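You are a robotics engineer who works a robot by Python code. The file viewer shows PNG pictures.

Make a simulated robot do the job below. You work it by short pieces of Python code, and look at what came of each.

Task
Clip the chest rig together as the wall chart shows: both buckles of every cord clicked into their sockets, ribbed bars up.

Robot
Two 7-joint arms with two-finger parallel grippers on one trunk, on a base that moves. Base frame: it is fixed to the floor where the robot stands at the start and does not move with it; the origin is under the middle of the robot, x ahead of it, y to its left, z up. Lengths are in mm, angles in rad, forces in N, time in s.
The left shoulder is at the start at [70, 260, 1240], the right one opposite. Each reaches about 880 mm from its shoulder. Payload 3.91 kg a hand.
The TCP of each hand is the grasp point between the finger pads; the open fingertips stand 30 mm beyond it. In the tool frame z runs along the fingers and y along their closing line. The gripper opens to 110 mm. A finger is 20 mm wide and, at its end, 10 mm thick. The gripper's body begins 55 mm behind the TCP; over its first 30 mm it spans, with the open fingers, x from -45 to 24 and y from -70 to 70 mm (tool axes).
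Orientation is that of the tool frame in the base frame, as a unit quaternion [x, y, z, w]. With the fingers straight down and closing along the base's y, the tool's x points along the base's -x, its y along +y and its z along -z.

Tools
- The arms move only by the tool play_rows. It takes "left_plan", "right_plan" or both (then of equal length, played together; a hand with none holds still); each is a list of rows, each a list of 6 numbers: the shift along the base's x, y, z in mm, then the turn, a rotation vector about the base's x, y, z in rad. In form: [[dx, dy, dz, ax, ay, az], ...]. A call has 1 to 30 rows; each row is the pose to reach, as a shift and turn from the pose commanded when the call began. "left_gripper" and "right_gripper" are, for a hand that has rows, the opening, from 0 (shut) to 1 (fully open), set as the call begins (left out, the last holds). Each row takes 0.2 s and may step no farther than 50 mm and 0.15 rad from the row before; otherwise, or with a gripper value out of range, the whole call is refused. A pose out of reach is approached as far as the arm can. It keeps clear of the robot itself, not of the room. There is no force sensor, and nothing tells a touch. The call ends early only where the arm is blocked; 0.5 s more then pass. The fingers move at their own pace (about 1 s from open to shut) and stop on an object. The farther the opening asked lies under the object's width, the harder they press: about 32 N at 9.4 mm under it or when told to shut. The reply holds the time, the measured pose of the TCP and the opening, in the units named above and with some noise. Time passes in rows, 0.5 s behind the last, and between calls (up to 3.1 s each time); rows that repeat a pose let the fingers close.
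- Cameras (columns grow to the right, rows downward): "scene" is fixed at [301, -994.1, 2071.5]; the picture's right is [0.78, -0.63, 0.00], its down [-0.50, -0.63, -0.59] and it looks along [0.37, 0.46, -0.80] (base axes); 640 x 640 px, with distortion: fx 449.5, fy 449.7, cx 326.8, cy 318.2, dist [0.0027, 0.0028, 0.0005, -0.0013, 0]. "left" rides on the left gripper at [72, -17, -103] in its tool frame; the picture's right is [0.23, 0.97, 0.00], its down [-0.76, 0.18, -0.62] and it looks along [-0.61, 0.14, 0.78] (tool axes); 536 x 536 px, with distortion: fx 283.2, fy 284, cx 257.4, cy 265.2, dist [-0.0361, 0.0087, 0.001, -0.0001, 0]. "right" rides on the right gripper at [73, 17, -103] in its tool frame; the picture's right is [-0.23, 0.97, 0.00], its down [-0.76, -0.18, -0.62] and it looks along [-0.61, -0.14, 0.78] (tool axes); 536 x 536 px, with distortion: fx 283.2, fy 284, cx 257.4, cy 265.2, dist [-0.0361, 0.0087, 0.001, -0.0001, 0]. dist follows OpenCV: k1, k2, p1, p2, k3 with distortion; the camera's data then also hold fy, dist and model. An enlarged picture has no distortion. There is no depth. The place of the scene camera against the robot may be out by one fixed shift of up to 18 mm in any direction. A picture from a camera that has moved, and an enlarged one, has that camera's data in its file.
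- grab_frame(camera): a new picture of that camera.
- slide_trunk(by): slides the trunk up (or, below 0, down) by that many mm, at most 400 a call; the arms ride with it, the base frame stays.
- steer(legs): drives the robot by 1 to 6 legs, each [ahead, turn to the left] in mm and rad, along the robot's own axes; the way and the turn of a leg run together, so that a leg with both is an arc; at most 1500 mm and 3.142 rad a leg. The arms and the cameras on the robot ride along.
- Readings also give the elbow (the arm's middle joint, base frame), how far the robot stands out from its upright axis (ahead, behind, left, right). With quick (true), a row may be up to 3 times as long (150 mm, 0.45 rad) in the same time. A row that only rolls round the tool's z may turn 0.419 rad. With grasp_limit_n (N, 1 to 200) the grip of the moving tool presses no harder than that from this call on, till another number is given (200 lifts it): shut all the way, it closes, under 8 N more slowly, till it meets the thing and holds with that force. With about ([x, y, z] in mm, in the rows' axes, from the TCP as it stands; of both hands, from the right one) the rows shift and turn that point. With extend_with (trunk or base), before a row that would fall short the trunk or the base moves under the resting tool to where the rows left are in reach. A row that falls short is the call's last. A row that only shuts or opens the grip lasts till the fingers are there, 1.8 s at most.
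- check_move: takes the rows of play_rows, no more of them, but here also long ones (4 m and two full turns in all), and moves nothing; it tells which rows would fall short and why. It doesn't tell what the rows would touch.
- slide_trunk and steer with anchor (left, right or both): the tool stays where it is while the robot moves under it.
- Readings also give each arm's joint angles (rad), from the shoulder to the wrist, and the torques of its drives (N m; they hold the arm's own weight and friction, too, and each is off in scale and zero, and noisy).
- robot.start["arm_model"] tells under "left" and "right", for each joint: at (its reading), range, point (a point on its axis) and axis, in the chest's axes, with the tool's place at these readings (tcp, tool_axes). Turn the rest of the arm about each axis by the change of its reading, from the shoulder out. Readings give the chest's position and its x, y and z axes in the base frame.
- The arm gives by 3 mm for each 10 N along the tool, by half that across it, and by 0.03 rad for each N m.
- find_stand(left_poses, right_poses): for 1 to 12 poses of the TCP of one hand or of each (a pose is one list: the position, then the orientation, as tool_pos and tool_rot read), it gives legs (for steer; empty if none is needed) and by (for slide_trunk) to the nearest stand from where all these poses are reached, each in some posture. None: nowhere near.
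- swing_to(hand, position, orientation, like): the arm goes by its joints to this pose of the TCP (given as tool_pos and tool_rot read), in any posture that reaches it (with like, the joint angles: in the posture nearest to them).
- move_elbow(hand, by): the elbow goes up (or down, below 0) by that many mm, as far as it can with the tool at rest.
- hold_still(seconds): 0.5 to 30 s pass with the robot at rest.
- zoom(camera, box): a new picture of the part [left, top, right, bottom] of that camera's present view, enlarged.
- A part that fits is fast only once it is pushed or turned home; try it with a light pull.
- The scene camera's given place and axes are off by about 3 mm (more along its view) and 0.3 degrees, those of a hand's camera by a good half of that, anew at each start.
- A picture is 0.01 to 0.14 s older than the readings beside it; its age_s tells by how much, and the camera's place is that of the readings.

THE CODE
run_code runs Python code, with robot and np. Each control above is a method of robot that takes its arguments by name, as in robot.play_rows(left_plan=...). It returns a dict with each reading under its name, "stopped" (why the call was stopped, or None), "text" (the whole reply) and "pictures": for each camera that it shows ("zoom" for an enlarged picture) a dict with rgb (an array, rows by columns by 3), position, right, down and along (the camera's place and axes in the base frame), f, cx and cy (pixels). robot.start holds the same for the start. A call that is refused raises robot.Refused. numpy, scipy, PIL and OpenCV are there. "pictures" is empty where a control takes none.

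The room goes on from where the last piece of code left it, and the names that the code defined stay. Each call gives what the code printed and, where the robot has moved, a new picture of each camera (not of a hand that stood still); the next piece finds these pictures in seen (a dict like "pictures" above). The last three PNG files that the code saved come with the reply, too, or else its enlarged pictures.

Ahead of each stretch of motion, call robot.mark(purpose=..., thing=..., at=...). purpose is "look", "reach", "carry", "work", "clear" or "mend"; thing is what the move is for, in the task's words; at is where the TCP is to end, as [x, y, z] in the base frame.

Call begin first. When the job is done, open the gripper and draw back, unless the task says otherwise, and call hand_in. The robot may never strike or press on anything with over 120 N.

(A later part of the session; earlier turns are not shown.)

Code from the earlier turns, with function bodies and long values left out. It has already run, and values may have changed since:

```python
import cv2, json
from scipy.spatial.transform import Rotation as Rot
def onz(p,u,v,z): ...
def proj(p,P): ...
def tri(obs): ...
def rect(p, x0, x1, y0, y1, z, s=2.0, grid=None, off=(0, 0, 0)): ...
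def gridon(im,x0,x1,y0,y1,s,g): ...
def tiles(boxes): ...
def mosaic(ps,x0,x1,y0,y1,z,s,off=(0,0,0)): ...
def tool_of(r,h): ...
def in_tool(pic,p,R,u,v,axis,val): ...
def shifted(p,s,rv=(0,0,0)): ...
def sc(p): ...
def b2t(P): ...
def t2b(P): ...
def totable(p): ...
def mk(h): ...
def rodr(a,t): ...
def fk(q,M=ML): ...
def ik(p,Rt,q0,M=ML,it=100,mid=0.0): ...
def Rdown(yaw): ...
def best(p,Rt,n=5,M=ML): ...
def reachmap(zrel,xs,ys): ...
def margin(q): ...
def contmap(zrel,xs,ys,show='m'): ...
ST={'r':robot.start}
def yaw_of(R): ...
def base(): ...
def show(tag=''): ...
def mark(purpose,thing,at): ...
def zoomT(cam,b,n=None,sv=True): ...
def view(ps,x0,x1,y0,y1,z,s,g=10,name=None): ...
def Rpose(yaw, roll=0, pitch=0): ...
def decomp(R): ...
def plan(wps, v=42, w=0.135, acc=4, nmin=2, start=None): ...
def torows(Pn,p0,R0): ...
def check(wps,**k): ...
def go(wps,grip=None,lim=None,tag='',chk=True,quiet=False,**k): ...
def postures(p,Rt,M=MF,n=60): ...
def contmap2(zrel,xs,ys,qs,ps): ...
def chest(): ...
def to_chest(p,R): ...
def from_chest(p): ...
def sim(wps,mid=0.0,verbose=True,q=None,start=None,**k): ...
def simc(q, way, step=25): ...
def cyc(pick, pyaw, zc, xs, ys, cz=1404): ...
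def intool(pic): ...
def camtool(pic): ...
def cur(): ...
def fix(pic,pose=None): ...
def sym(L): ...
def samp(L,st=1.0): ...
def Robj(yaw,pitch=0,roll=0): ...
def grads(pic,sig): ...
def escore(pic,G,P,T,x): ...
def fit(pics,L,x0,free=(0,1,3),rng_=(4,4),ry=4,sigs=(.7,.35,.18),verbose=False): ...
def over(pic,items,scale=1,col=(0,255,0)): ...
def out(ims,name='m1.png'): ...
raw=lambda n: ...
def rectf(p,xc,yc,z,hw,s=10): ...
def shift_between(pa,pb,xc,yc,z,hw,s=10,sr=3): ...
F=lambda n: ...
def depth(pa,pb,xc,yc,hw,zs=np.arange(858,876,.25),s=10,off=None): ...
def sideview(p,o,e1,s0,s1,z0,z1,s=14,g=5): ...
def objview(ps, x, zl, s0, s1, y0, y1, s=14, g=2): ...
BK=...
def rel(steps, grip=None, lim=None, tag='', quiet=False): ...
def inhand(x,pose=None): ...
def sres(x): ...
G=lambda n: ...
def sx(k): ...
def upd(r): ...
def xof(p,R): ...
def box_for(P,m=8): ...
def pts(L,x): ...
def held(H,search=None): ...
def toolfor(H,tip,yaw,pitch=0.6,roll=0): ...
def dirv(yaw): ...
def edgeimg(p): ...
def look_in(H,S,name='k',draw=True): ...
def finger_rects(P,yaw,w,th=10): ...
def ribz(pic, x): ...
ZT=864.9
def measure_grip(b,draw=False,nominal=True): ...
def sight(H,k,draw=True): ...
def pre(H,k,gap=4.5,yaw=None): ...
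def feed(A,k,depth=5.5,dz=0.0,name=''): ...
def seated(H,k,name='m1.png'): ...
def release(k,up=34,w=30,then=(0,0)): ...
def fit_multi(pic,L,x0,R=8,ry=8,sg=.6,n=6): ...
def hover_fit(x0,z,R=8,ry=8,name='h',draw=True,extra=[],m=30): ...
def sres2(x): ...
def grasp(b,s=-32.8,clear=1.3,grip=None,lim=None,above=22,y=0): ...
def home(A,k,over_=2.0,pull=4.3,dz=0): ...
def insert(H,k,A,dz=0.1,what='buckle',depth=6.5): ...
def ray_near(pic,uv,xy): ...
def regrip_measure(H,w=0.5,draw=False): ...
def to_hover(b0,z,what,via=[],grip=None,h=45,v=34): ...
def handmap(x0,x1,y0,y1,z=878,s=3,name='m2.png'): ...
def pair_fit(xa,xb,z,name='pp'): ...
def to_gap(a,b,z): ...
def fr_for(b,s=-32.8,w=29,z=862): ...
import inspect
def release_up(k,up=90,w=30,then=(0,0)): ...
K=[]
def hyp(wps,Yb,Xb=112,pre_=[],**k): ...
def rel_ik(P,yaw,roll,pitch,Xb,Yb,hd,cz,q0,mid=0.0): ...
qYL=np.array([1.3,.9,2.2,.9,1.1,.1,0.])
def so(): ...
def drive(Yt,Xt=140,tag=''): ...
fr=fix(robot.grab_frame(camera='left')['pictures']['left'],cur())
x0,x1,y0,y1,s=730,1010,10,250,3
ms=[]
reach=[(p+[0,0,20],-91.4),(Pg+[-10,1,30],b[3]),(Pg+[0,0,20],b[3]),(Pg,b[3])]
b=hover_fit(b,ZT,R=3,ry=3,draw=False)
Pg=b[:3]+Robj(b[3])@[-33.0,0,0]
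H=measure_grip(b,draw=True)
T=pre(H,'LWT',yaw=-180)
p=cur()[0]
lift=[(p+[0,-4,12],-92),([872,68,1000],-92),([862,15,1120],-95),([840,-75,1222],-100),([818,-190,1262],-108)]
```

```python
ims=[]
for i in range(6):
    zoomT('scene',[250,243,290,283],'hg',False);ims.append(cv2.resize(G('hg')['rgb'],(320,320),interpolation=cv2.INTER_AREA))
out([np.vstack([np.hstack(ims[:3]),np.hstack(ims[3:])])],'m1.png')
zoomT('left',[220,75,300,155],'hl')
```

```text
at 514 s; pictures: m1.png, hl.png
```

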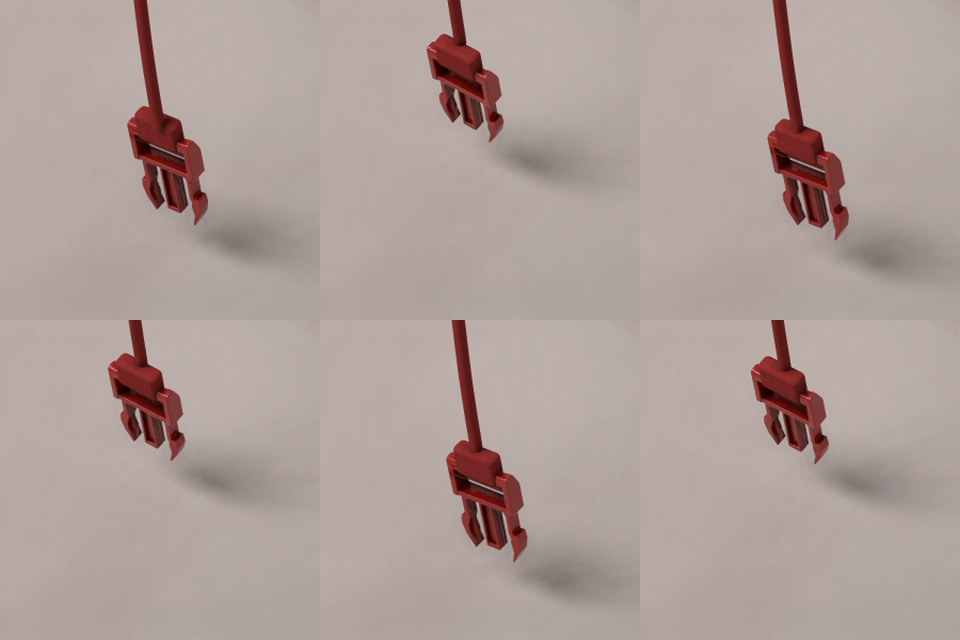

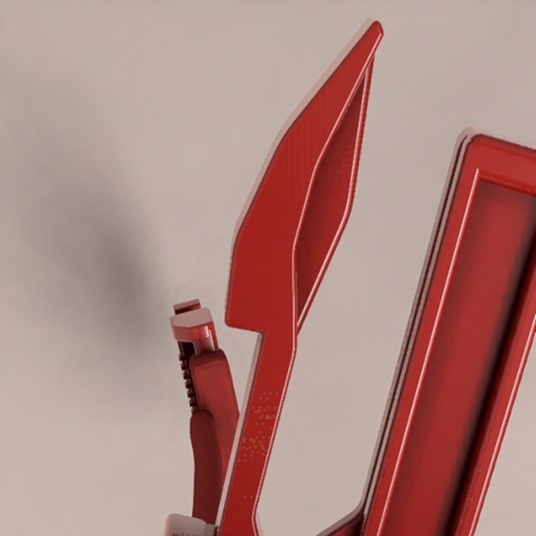

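```python
def tipxy(box,name='hg'):
    zoomT('scene',box,name,False);pic=G(name);im=pic['rgb'].astype(float)
    m=(im[...,0]>1.7*im[...,1])&(im[...,0]>40);ys,xs=np.nonzero(m);k=ys>ys.max()-170
    return onz(pic,xs[k].mean(),ys[k].mean(),915)[:2]
Pp=np.array([tipxy([250,243,290,283]) for i in range(24)])
for j in range(3):
    d=Pp[8*j:8*j+8];print(d.mean(0).round(),'range',np.ptp(d,axis=0).round())
```

```text
[ 822. -182.] range [12. 28.]
[ 822. -184.] range [4. 7.]
[ 821. -183.] range [0. 0.]
at 523 s; pictures: 863_zoom.png, 864_zoom.png, 865_zoom.png
```

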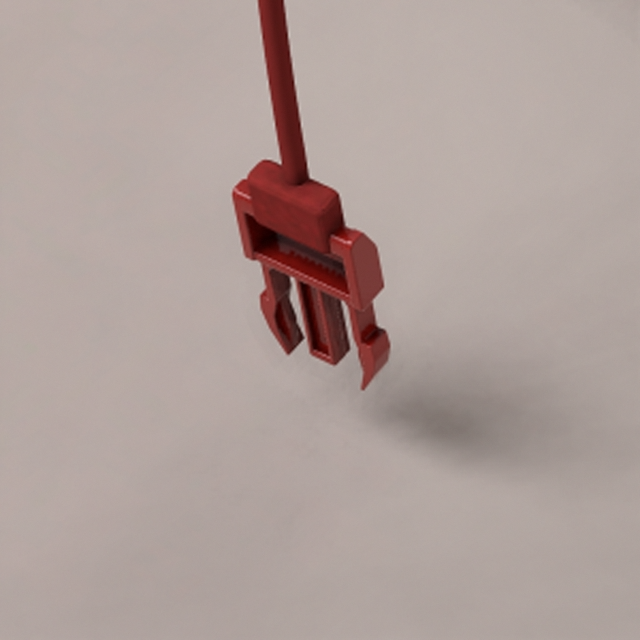

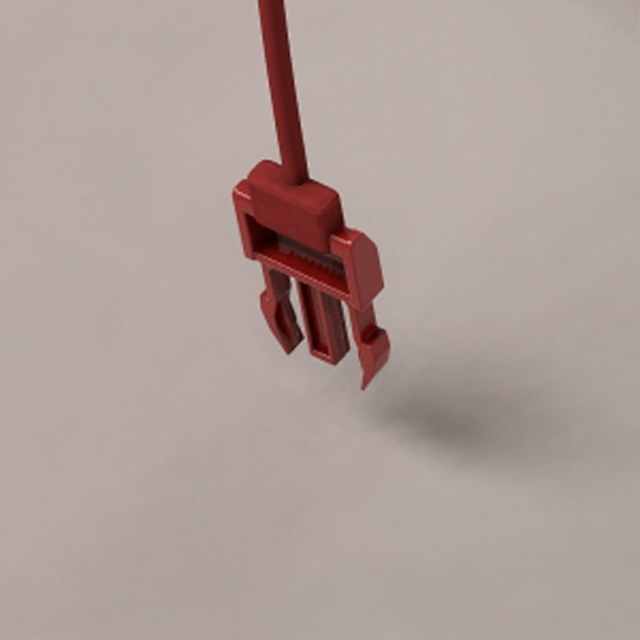

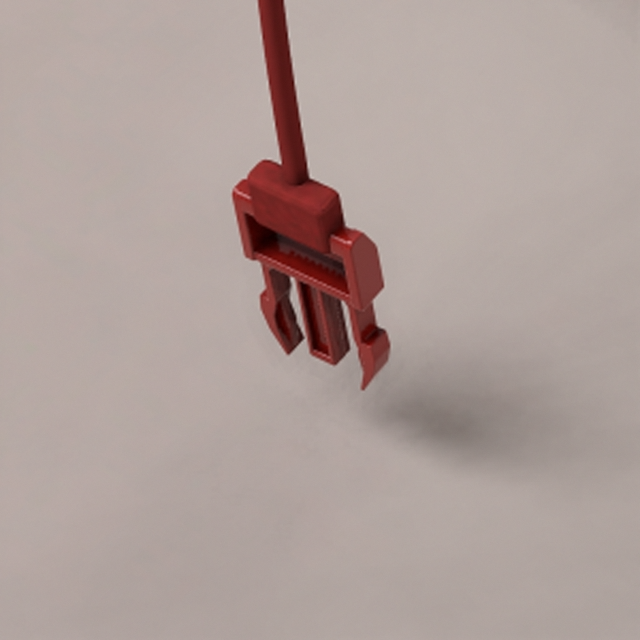

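```python
zoomT('left',[225,100,295,170],'hl')
pic=G('hg')
for z in(875,885,895):
    a_=onz(pic,363,390,z);b_=onz(pic,289,354,z);d=b_-a_;print(z,a_.round(),b_.round(),np.linalg.norm(d).round(1),np.degrees(np.arctan2(d[1],d[0])).round())
wps=[([762,-232,1228],-100),([712,-290,1150],-104),([742,-392,1055],-125),([812,-468,972],-160),(T[0]+[5,0,9],T[1]+1,T[2],T[3]),T]
sim(wps,verbose=2,v=29);print(check(wps,v=29))
```

```text
875 [ 829. -184.  875.] [ 826. -163.  875.] 21.0 98.0
885 [ 823. -191.  885.] [ 820. -170.  885.] 20.9 98.0
895 [ 817. -198.  895.] [ 814. -178.  895.] 20.7 98.0
1 [ 814. -194. 1260. -107.] [ 2.21  0.6   1.33  1.98  1.21  0.41 -1.45] 0
3 [ 788. -211. 1247. -103.] [ 2.16  0.54  1.39  2.08  1.19  0.36 -1.39] 0
5 [ 752. -241. 1218. -100.] [ 2.08  0.46  1.5   2.2   1.17  0.27 -1.34] 0
7 [ 722. -268. 1179. -102.] [ 1.98  0.39  1.64  2.27  1.15  0.14 -1.32] 0
9 [ 713. -302. 1137. -105.] [ 1.88  0.35  1.79  2.21  1.14  0.04 -1.24] 0
11 [ 722. -343. 1100. -113.] [ 1.79  0.32  1.9   2.06  1.12  0.   -1.17] 0
13 [ 738. -383. 1064. -122.] [ 1.71  0.32  1.99  1.87  1.1  -0.01 -1.15] 0
15 [ 764. -418. 1029. -134.] [ 1.62  0.36  2.04  1.63  1.08  0.02 -1.19] 0
17 [ 799. -448.  998. -149.] [ 1.52  0.44  2.08  1.34  1.08  0.07 -1.26] 0
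19 [ 812. -473.  964. -163.] [ 1.42  0.49  2.12  1.09  1.08  0.09 -1.35] 0
21 [ 811. -489.  937. -176.] [ 1.33  0.55  2.18  0.86  1.12  0.13 -1.43] 0
23 [ 806. -491.  919. -179.] [ 1.28  0.55  2.21  0.8   1.1   0.13 -1.45] 0
(23, 'every row is in reach')
at 523 s; pictures: scene, hl.png
```

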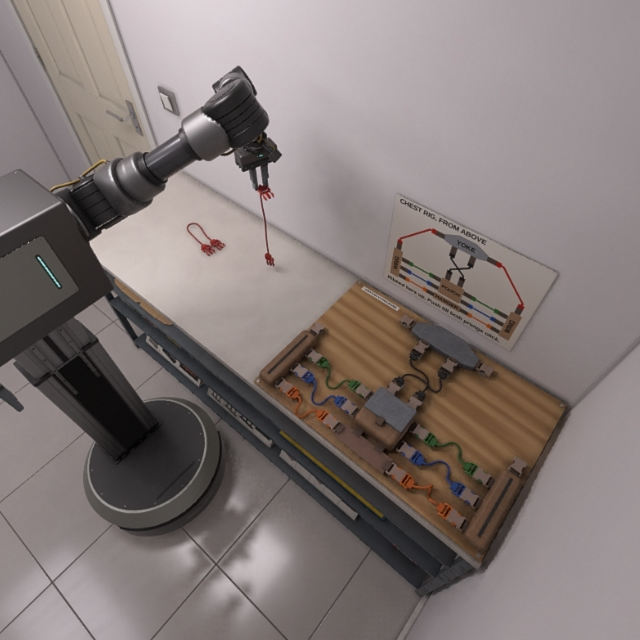

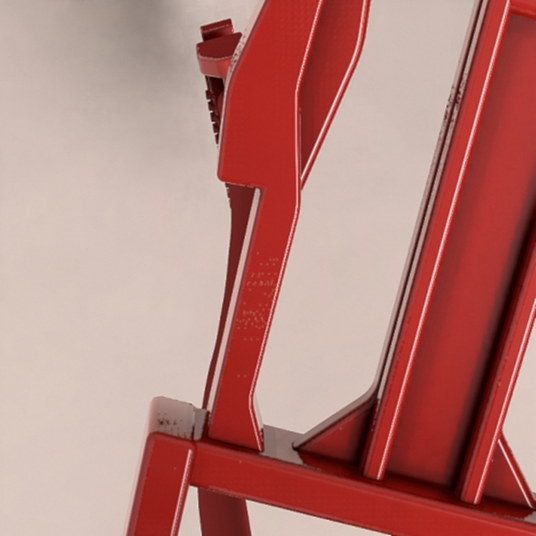

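```python
X,e=tri([(G('hg'),363,390),(F('hl'),216,24)]);print('tip',X,e,'hang',cur()[0][2]-X[2])
go(wps,v=29);so()
H=regrip_measure(H)
A=sight(H,'LWT')
zoomT('scene',[215,230,335,350],'k')
```

```text
tip [ 824.98 -191.71  883.68] [2.3450166405168407, 2.3450166405168296] hang 378.6461300482066
 t=528.3 tcp [ 805.4  -489.87  918.56] yaw -178.92 z-axis [-0.055, -0.008, -0.998] w 20.9 stop None
   q [1.271, 0.552, 2.194, 0.801, 1.115, 0.106, -1.442] tau [27.69, 4.83, -4.05, -2.0, 0.03, 0.1, -0.03] base [143.21 -54.46 -89.54] chest z 1402.7
stands out [492.0, 284.0, 721.0, 495.0] -> left edge X 864, front edge Y -546 | model elbow [ 360.  480. -108.] j5 [ 425.  677. -217.] j6 [ 434.  671. -294.] tcp [ 436.  661. -484.]
grip [32.71 -0.13 27.11] was [32.75  0.18 27.06] | free fit z,yaw,pitch,roll [ 892.8  -178.94    0.15    1.28] expected [ 893.36 -179.66    1.      0.16] rib [0.73 0.23] 0.56
tip in socket frame [-3.92  0.87 -0.78] dyaw 1.04 pitch 0.57 roll 0.72 | slip [-0.02 -0.02] -0.02 rib dz 0.30 | socket [ 736.82 -490.59  894.4   180.36] z by scale 895.36 scores 0.50 0.31
at 528 s; pictures: scene, left, m1.png, k.png
```

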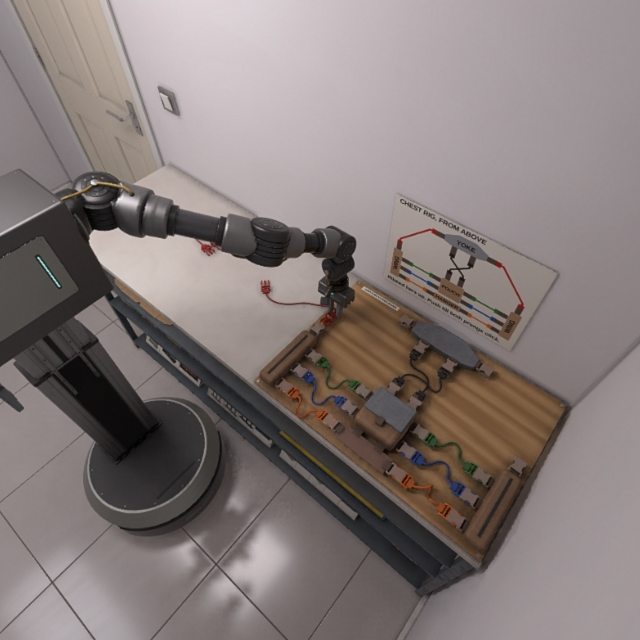

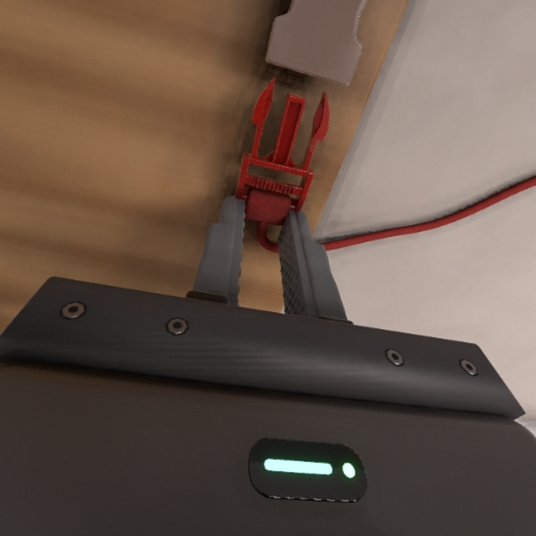

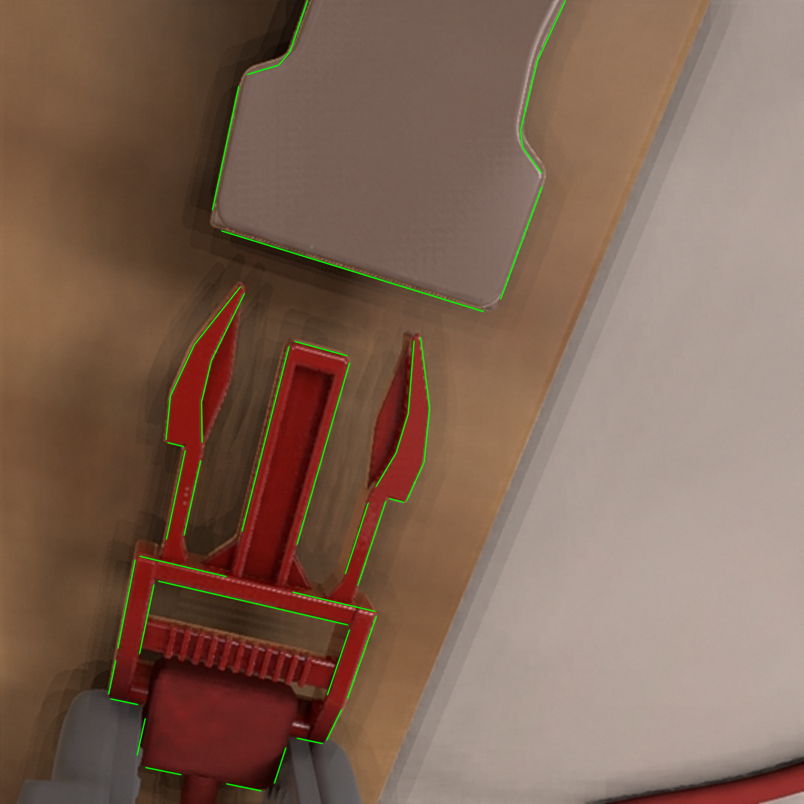

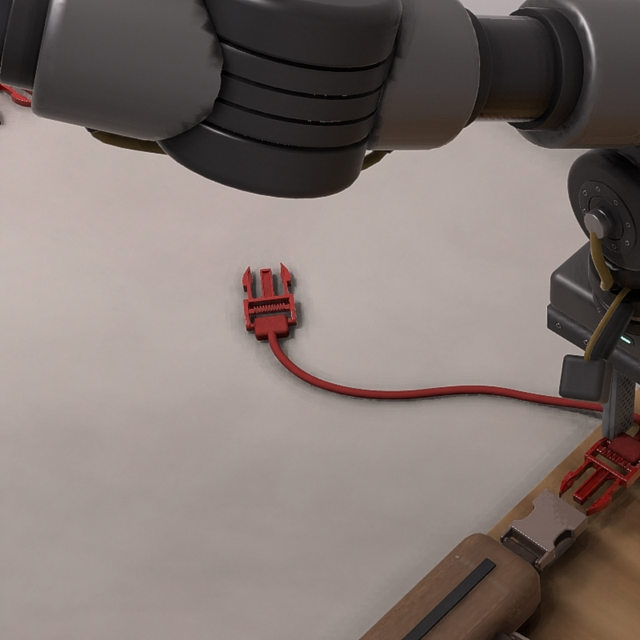

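```python
res=insert(H,'LWT',A,dz=-0.6,what='left red cord, first buckle');print(res is True);so()
zoomT('scene',[240,262,300,322],'k',False);pic=G('k')
out([gridon(mosaic([pic],640,840,-340,-140,867,3),640,840,-340,-140,3,20)],'m2.png')
```

```text
t=529.3 tcp [ 795.22 -489.58  918.67] yaw -179.80 z-axis [-0.055, -0.006, -0.998] w 20.9 stop None
   q [1.281, 0.511, 2.168, 0.867, 1.117, 0.073, -1.471] tau [27.33, 3.75, -4.24, -2.81, 0.22, -0.03, 0.09] base [143.21 -54.46 -89.54] chest z 1402.7
tip in socket frame [ 6.16  0.13 -0.73] dyaw -0.08 pitch 0.53 roll 0.66 | slip [-0.01 -0.26] -0.26 rib dz 0.37 | socket [ 736.72 -490.16  894.4   179.83] z by scale 894.00 scores 0.44 0.45
 t=531.3 tcp [ 770.86 -490.17  919.17] yaw -180.00 z-axis [-0.053, -0.007, -0.999] w 20.9 stop None
   q [1.312, 0.431, 2.154, 1.014, 1.1, 0.028, -1.524] tau [28.1, 3.97, -4.58, -2.75, -0.63, -0.28, 0.06] base [143.21 -54.46 -89.54] chest z 1402.1
seated: tip in socket frame [30.44  0.22 -0.36] slip [ 0.02 -0.27] socket [ 736.73 -490.61  894.4   180.2 ] z by scale 894.58
True
stands out [491.0, 284.0, 683.0, 496.0] -> left edge X 826, front edge Y -545 | model elbow [ 387.  442. -101.] j5 [ 432.  641. -216.] j6 [ 435.  637. -294.] tcp [ 436.  627. -483.]
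at 531 s; pictures: scene, left, m1.png, m2.png
```

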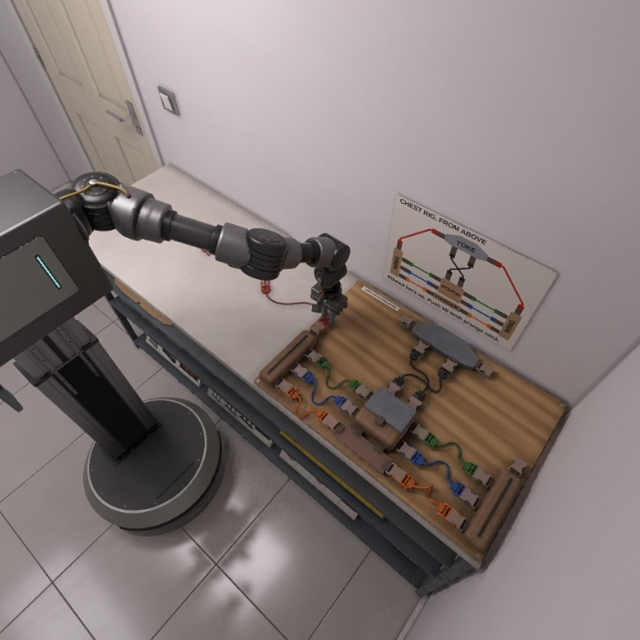

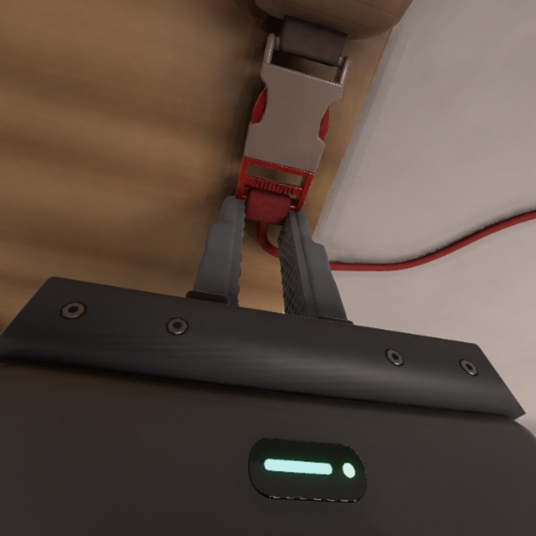

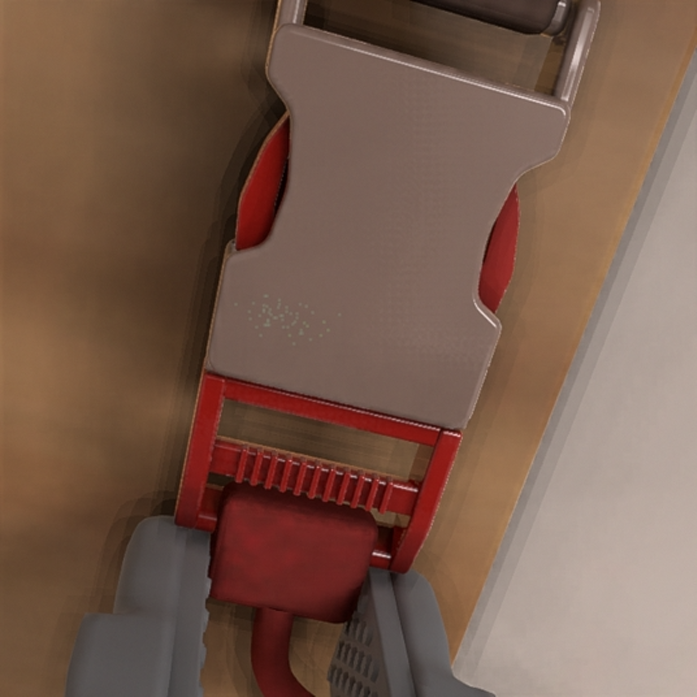

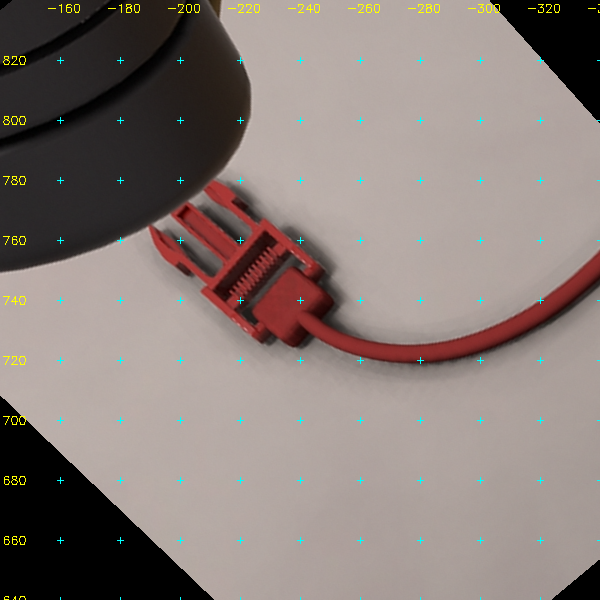

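```python
g,s=fit_multi(pic,BK,np.array([754,-217,ZT,48,-2.5,0]),6,8);print(g,s);out([over(pic,[(BK,g)],1.2)])
for Yb in(-340,-370,-400):
  for rl in(0,4.5):
    o=[rel_ik([924-2.1*(rl>0),y,919],-90,rl,3.3,143,Yb,-90,1402,qYL) for y in(-602,-640)]
    print(Yb,rl,o[1][0].round(2),'err %.0f %.0f'%(o[0][1],o[1][1]),'elbow',o[1][2][3].round(),'j5',o[1][2][4].round())
print(Rpose(-90,4.5,0)[:,2],Rpose(-180,4.5,0)[:,2])
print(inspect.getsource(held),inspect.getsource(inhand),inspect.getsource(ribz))
```

```text
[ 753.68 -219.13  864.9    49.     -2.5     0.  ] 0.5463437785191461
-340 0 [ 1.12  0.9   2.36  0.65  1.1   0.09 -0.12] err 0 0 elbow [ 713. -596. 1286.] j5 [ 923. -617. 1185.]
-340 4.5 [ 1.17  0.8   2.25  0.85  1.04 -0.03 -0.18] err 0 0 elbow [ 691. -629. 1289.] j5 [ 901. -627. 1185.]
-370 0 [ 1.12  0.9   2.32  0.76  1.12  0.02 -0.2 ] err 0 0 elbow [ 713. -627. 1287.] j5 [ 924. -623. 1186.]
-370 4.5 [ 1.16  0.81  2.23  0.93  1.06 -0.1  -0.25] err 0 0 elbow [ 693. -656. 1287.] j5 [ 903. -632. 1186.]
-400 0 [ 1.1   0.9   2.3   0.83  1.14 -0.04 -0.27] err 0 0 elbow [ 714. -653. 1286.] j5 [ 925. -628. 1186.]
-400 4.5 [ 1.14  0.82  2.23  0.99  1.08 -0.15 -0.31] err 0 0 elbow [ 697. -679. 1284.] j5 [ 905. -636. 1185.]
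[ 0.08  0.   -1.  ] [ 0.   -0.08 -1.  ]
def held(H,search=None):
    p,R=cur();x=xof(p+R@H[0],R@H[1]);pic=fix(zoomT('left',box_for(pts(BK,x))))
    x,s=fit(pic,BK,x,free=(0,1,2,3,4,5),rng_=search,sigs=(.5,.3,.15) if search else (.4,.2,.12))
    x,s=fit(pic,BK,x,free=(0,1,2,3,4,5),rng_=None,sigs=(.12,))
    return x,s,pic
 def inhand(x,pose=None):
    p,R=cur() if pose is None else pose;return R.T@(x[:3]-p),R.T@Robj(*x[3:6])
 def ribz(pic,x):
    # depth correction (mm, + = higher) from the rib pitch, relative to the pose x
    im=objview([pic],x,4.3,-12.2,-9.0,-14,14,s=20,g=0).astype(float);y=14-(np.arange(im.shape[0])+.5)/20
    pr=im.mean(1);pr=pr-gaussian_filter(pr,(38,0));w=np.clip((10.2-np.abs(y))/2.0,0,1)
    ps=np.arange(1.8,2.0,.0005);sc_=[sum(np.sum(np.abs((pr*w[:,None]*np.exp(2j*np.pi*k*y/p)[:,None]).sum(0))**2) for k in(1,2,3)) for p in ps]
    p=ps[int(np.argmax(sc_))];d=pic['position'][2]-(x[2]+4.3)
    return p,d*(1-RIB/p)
at 531 s; pictures: m1.png
```

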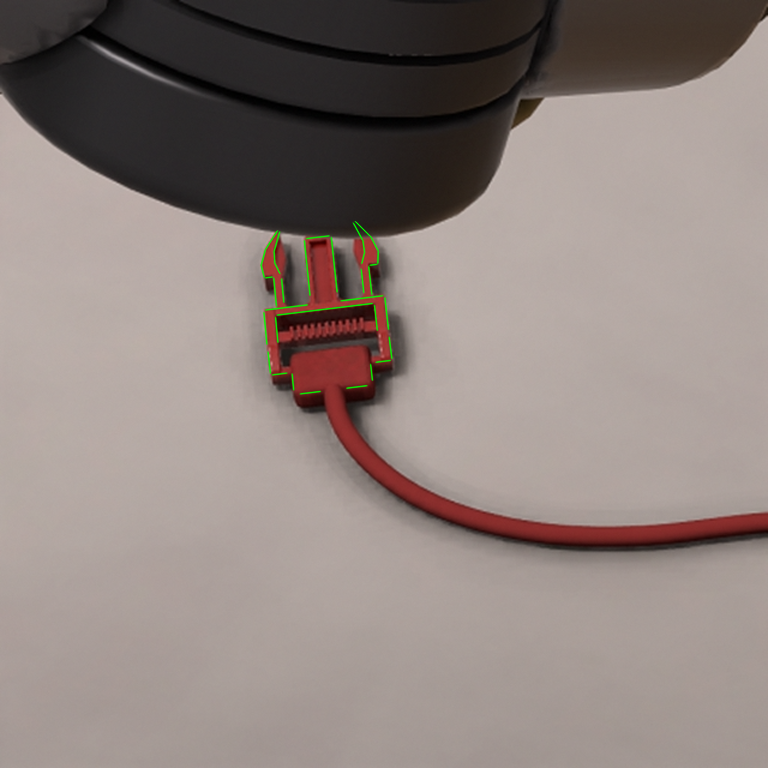

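```python
def gpose(b,roll,s=-33.2,clear=1.3,half=26.5):
    yaw=b[3]+360*round((ST['yaw']-b[3])/360);R=Rpose(yaw,roll,0)
    c=b[:3]+Robj(b[3])@[s,0,0]            # point of the buckle's mid-plane between the pads
    ztip=b[2]-4.6+clear+half*abs(np.sin(np.radians(roll)))*0.8   # centre of the fingertip line
    t=(c[2]-ztip)/(-R[2,2]);P=c+R[:,2]*(t-30)
    return P,yaw,roll,0
release('LWT',up=34,w=30,then=(3,3))
ST['yaw']=-180
g2=g.copy();yawB=g[3]
R_=Rpose(yawB,4.5,0);c=g[:3]+Robj(g[3])@[-33.2,0,0];Pg=c-R_[:,2]*28.5
mark('reach','left red cord, second buckle',Pg)
go([([770,-440,978],-135),([745,-300,975],-10,3.5),(Pg-R_[:,2]*42,yawB,4.5)],v=34,grip=29)
b=hover_fit(g,ZT,R=5,ry=5);print(gpose(b,4.5),Pg)
```

```text
t=539.9 tcp [ 738.84 -250.37  934.36] yaw 48.94 z-axis [-0.057, 0.053, -0.997] w 29.9 stop None
   q [1.436, 0.623, 2.34, 1.815, 0.916, -0.185, 1.602] tau [18.63, 2.82, -5.46, -0.09, -0.13, 0.38, 0.03] base [143.21 -54.46 -89.54] chest z 1403.8
buckle [ 754.96 -218.33  864.9    49.27   -2.5     0.  ] 0.64 | free [ 754.94 -218.4   864.56   49.3    -2.56   -0.34] 0.61 rib dz -0.58
(array([ 734.99, -244.94,  893.17]), np.float64(49.26802201359635), 4.5, 0) [ 733.59 -245.65  893.31]
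at 540 s; pictures: scene, left, m1.png
```

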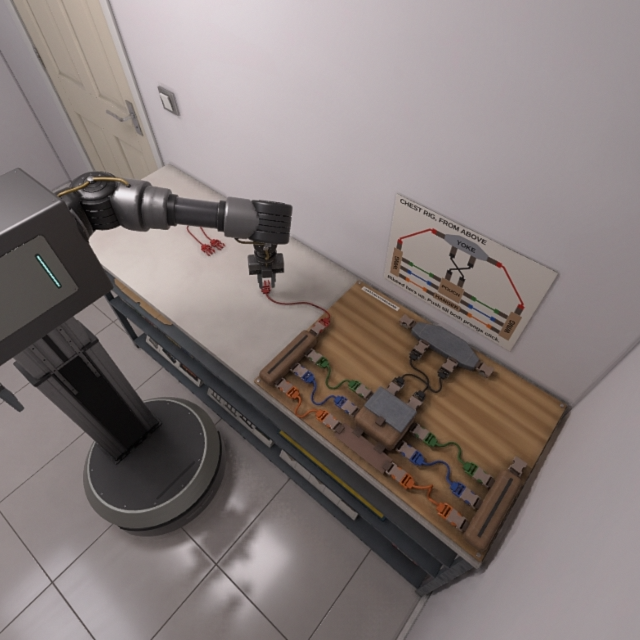

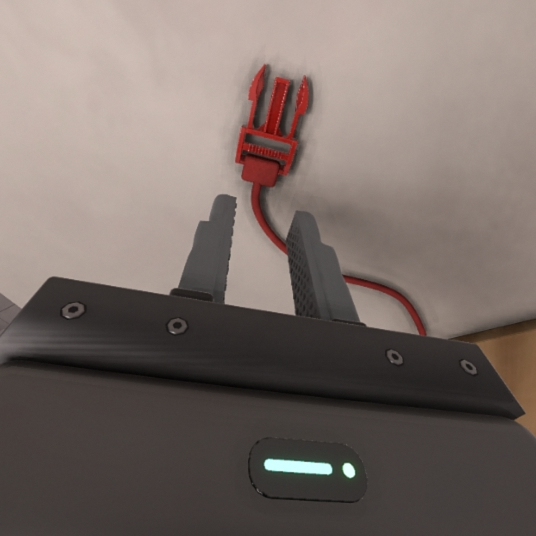

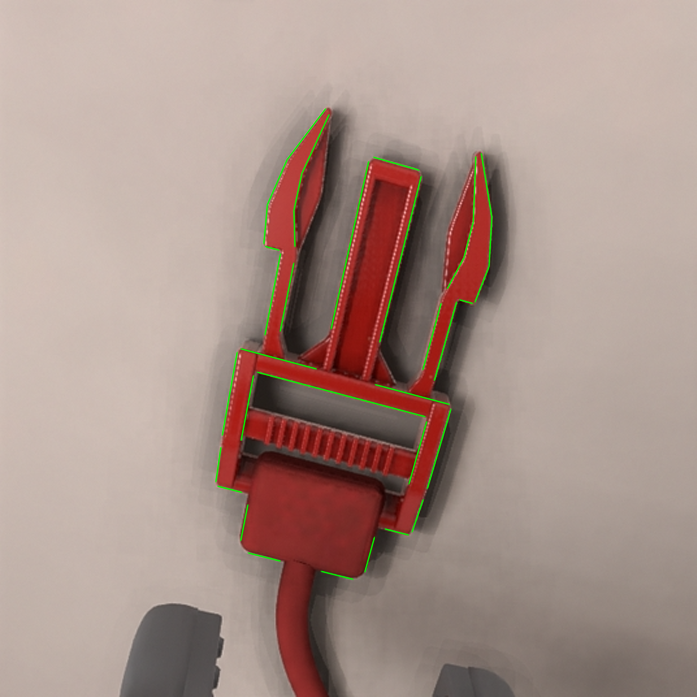

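```python
GP=gpose(b,4.5);R_=Rpose(GP[1],4.5,0)
go([(GP[0]-R_[:,2]*20,)+GP[1:],GP],v=18,quiet=True);rel([[0,0,0]],grip=0,tag='gripped')
H=measure_grip(b,draw=True,nominal=False)
def relroll(H): 
    Rr=np.diag([1,-1,-1])@H[1];return Rot.from_matrix(Rr).as_euler('ZYX',degrees=True).round(2)
print('in hand yaw,pitch,roll',relroll(H))
```

```text
gripped t=542.1 tcp [ 734.94 -244.35  893.19] yaw 49.42 z-axis [-0.065, 0.048, -0.997] w 21.1 stop None
   q [1.253, 0.567, 2.354, 1.71, 1.018, -0.267, 1.714] tau [17.89, 4.55, -5.73, 0.15, -0.15, 0.19, 0.02] base [143.21 -54.46 -89.54] chest z 1400.5
grip [33.38  0.38 28.92] pose [ 755.06 -217.86  864.13   48.94   -2.57   -0.52] free fit [863.86  48.9   -2.57  -0.52] 0.64
in hand yaw,pitch,roll [-0.66  2.17 -5.16]
at 542 s; pictures: scene, left, m1.png
```

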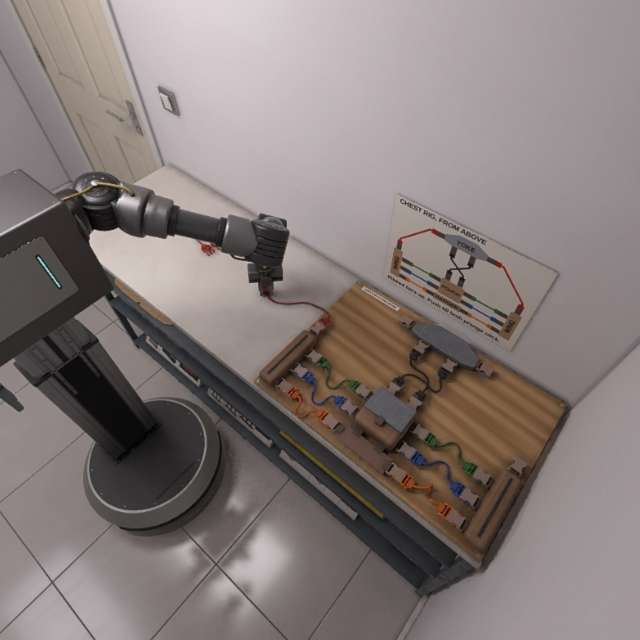

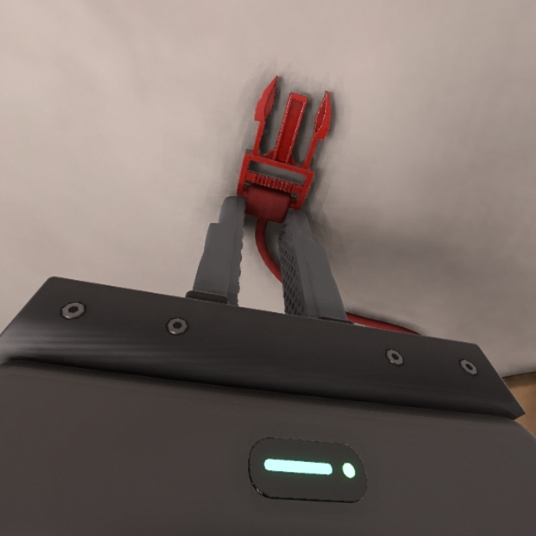

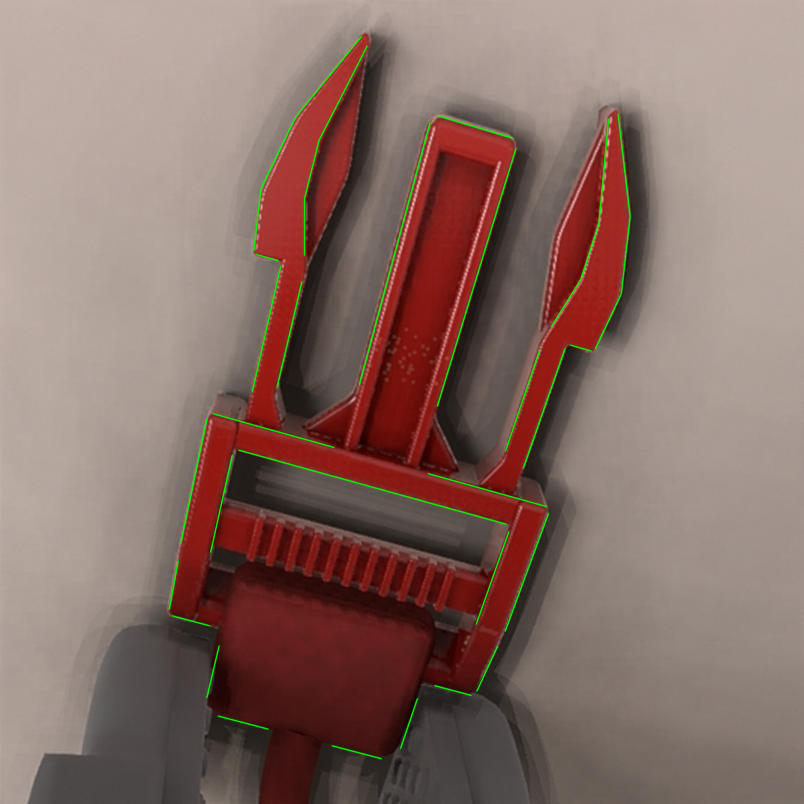

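```python
T=pre(H,'YL');print(T)
mark('carry','left red cord, second buckle to the left end socket of the yoke',T[0])
p=cur()[0]
go([(p+[2,-4,16],46,4.5),([775,-275,965],18,4.5),([835,-305,995],-22,4.5)],v=27)
drive(-355,Xt=base()[0])
x,s,pic=held(H,search=(2,2));Hn=inhand(x);print('in hand now',Hn[0],relroll(Hn),'was',H[0],relroll(H),'%.2f'%s)
zoomT('scene',[300,250,440,390],'k')
```

```text
(array([ 921.53, -601.3 ,  921.01]), np.float64(-89.38329889060124), np.float64(5.128821554639285), np.float64(3.016260287914838))
 t=545.2 tcp [ 835.44 -304.19  994.96] yaw -22.05 z-axis [0.032, 0.07, -0.997] w 21.1 stop None
   q [1.36, 0.546, 1.944, 1.525, 1.239, -0.122, 0.681] tau [20.42, 3.57, -6.93, -0.9, -0.41, 0.16, 0.03] base [143.21 -54.46 -89.54] chest z 1402.5
[[300.53847381413107, -0.007948053083363013]]
 t=547.9 tcp [ 833.09 -615.82  996.17] yaw -22.56 z-axis [0.033, 0.069, -0.997] w 21.1 stop None
   q [1.361, 0.546, 1.943, 1.525, 1.237, -0.12, 0.682] tau [21.25, 3.78, -7.23, -0.56, -0.29, 0.15, -0.01] base [ 144.15 -360.66  -90.12] chest z 1402.1
in hand now [33.26  0.   29.48] [-0.19  2.74 -3.68] was [33.38  0.38 28.92] [-0.66  2.17 -5.16] 0.70
at 548 s; pictures: scene, right, left, k.png
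```

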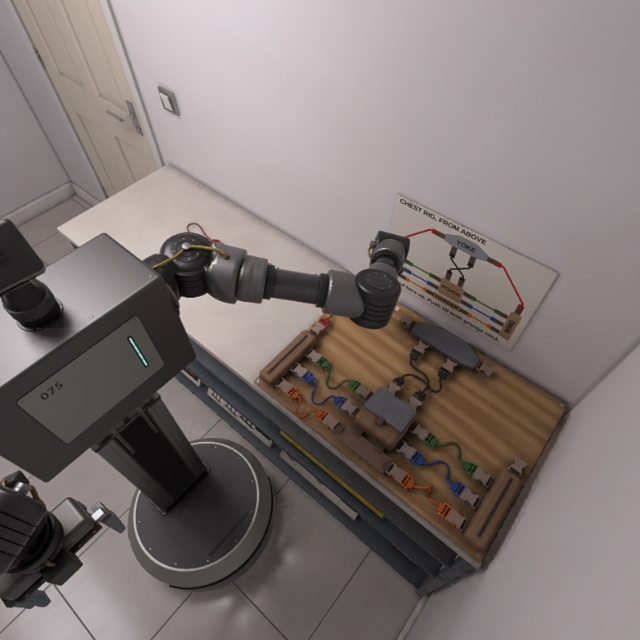

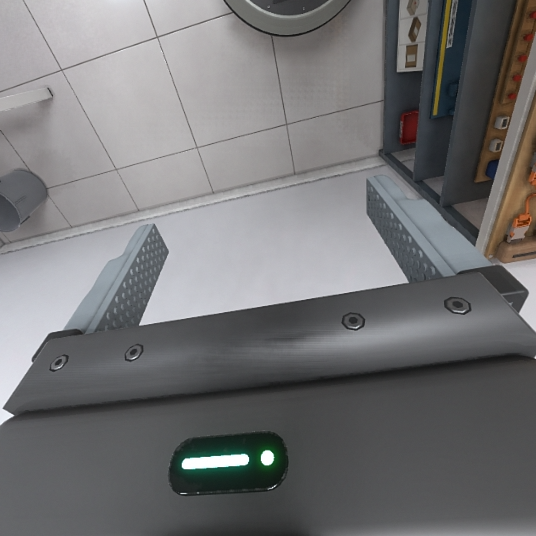

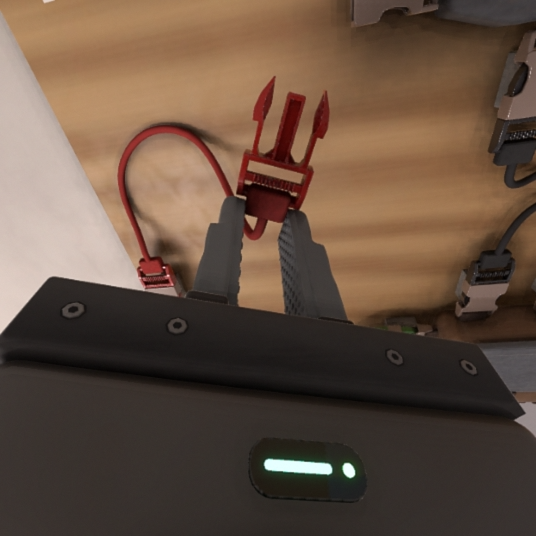

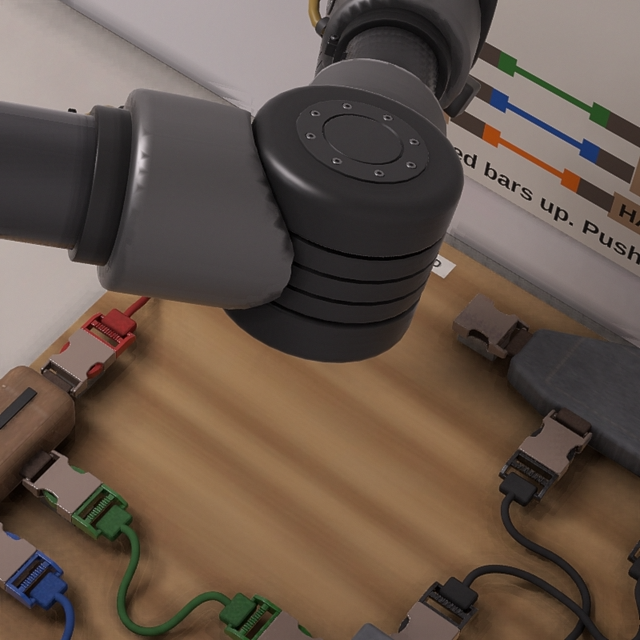

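```python
H=regrip_measure(H,w=0.6);T=pre(H,'YL');print(T,relroll(H))
go([([870,-602,975],-56,T[2],1.5),(T[0]+[-8,6,14],T[1]+5,T[2],T[3]),T],v=25);so()
H=regrip_measure(H);print(relroll(H))
A=sight(H,'YL')
```

```text
grip [33.33 -0.04 29.22] was [33.38  0.38 28.92] | free fit z,yaw,pitch,roll [966.9  -22.54  -2.57   0.75] expected [967.44 -23.05  -1.98  -0.76] rib [0.4  0.13] 0.73
(array([ 921.85, -601.14,  921.09]), np.float64(-90.0404062170974), np.float64(4.407766229384455), np.float64(3.3649416462479267)) [-0.01  2.57 -4.4 ]
 t=551.1 tcp [ 921.19 -602.15  920.19] yaw -90.07 z-axis [0.078, -0.059, -0.995] w 21.1 stop None
   q [1.028, 0.773, 2.077, 0.948, 1.192, -0.318, -0.183] tau [16.35, 9.05, -5.43, -0.04, -0.14, -0.09, -0.01] base [ 144.15 -360.66  -90.12] chest z 1403.1
stands out [400.0, 284.0, 831.0, 494.0] -> left edge X 975, front edge Y -761 | model elbow [ 278.  544. -143.] j5 [ 244.  763. -219.] j6 [ 225.  764. -294.] tcp [ 236.  779. -483.]
grip [33.29 -0.35 29.34] was [33.33 -0.04 29.22] | free fit z,yaw,pitch,roll [892.53 -89.29   0.78   1.17] expected [893.07 -89.87   0.8    0.06] rib [0.62 0.17] 0.52
[ 0.48  2.62 -3.82]
tip in socket frame [-3.81 -1.28 -1.01] dyaw 0.41 pitch 0.79 roll 0.62 | slip [ 0.06 -0.05] -0.07 rib dz 0.44 | socket [ 925.42 -671.46  894.4   -89.55] z by scale 894.36 scores 0.47 0.30
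at 551 s; pictures: scene, left, m1.png
```

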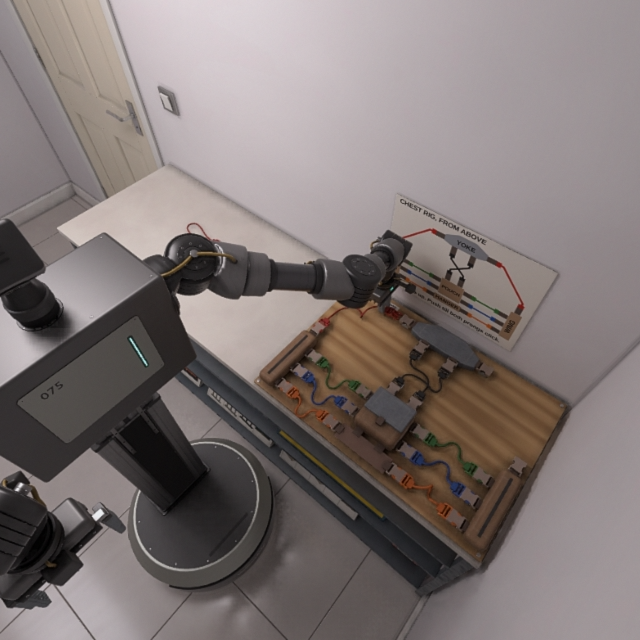

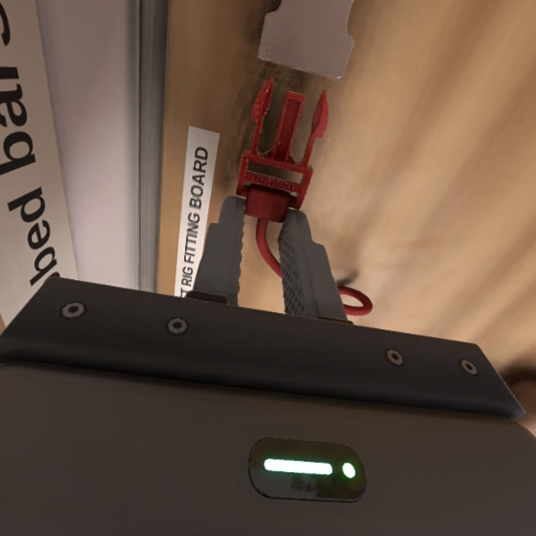

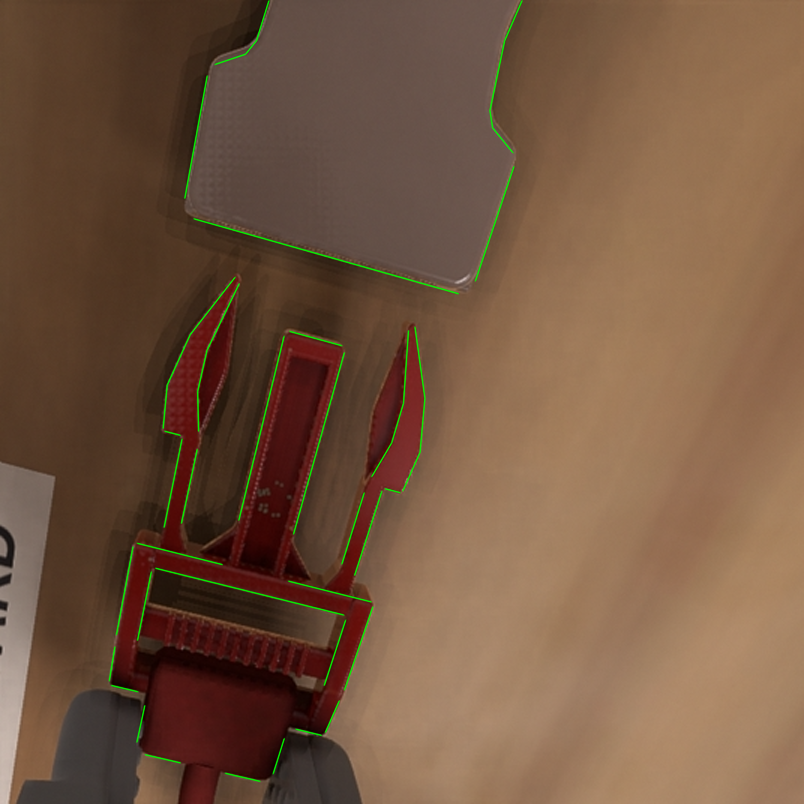

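```python
res=insert(H,'YL',A,dz=-0.8,what='left red cord, second buckle');print(res is True);so()
zoomT('scene',[175,205,245,275],'k',False);pic=G('k')
out([gridon(mosaic([pic],700,860,10,260,867,3.5),700,860,10,260,3.5,20)],'m2.png')
```

```text
t=552.0 tcp [ 922.87 -611.83  920.45] yaw -90.65 z-axis [0.077, -0.058, -0.995] w 21.1 stop None
   q [1.033, 0.777, 2.075, 0.911, 1.185, -0.298, -0.159] tau [15.76, 9.87, -4.75, -0.03, -0.33, -0.15, -0.06] base [ 144.17 -360.56  -90.12] chest z 1403.1
tip in socket frame [ 5.69  0.13 -0.83] dyaw 0.23 pitch 0.72 roll 0.62 | slip [ 0.13 -0.1 ] 0.35 rib dz 0.51 | socket [ 925.32 -671.68  894.4   -89.88] z by scale 893.67 scores 0.43 0.42
 t=553.9 tcp [ 923.01 -635.7   920.83] yaw -90.49 z-axis [0.078, -0.062, -0.995] w 21.0 stop None
   q [1.058, 0.768, 2.072, 0.857, 1.166, -0.26, -0.098] tau [15.01, 9.27, -4.71, -0.4, 0.33, 0.47, -0.19] base [ 144.15 -360.66  -90.12] chest z 1403.1
seated: tip in socket frame [30.47  0.14 -0.18] slip [-0.02 -0.08] socket [ 925.3  -670.86  894.4   -89.76] z by scale 894.07
True
stands out [400.0, 284.0, 833.0, 494.0] -> left edge X 977, front edge Y -761 | model elbow [ 283.  543. -137.] j5 [ 274.  762. -217.] j6 [ 259.  766. -294.] tcp [ 271.  781. -483.]
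at 554 s; pictures: scene, left, m1.png, m2.png
```

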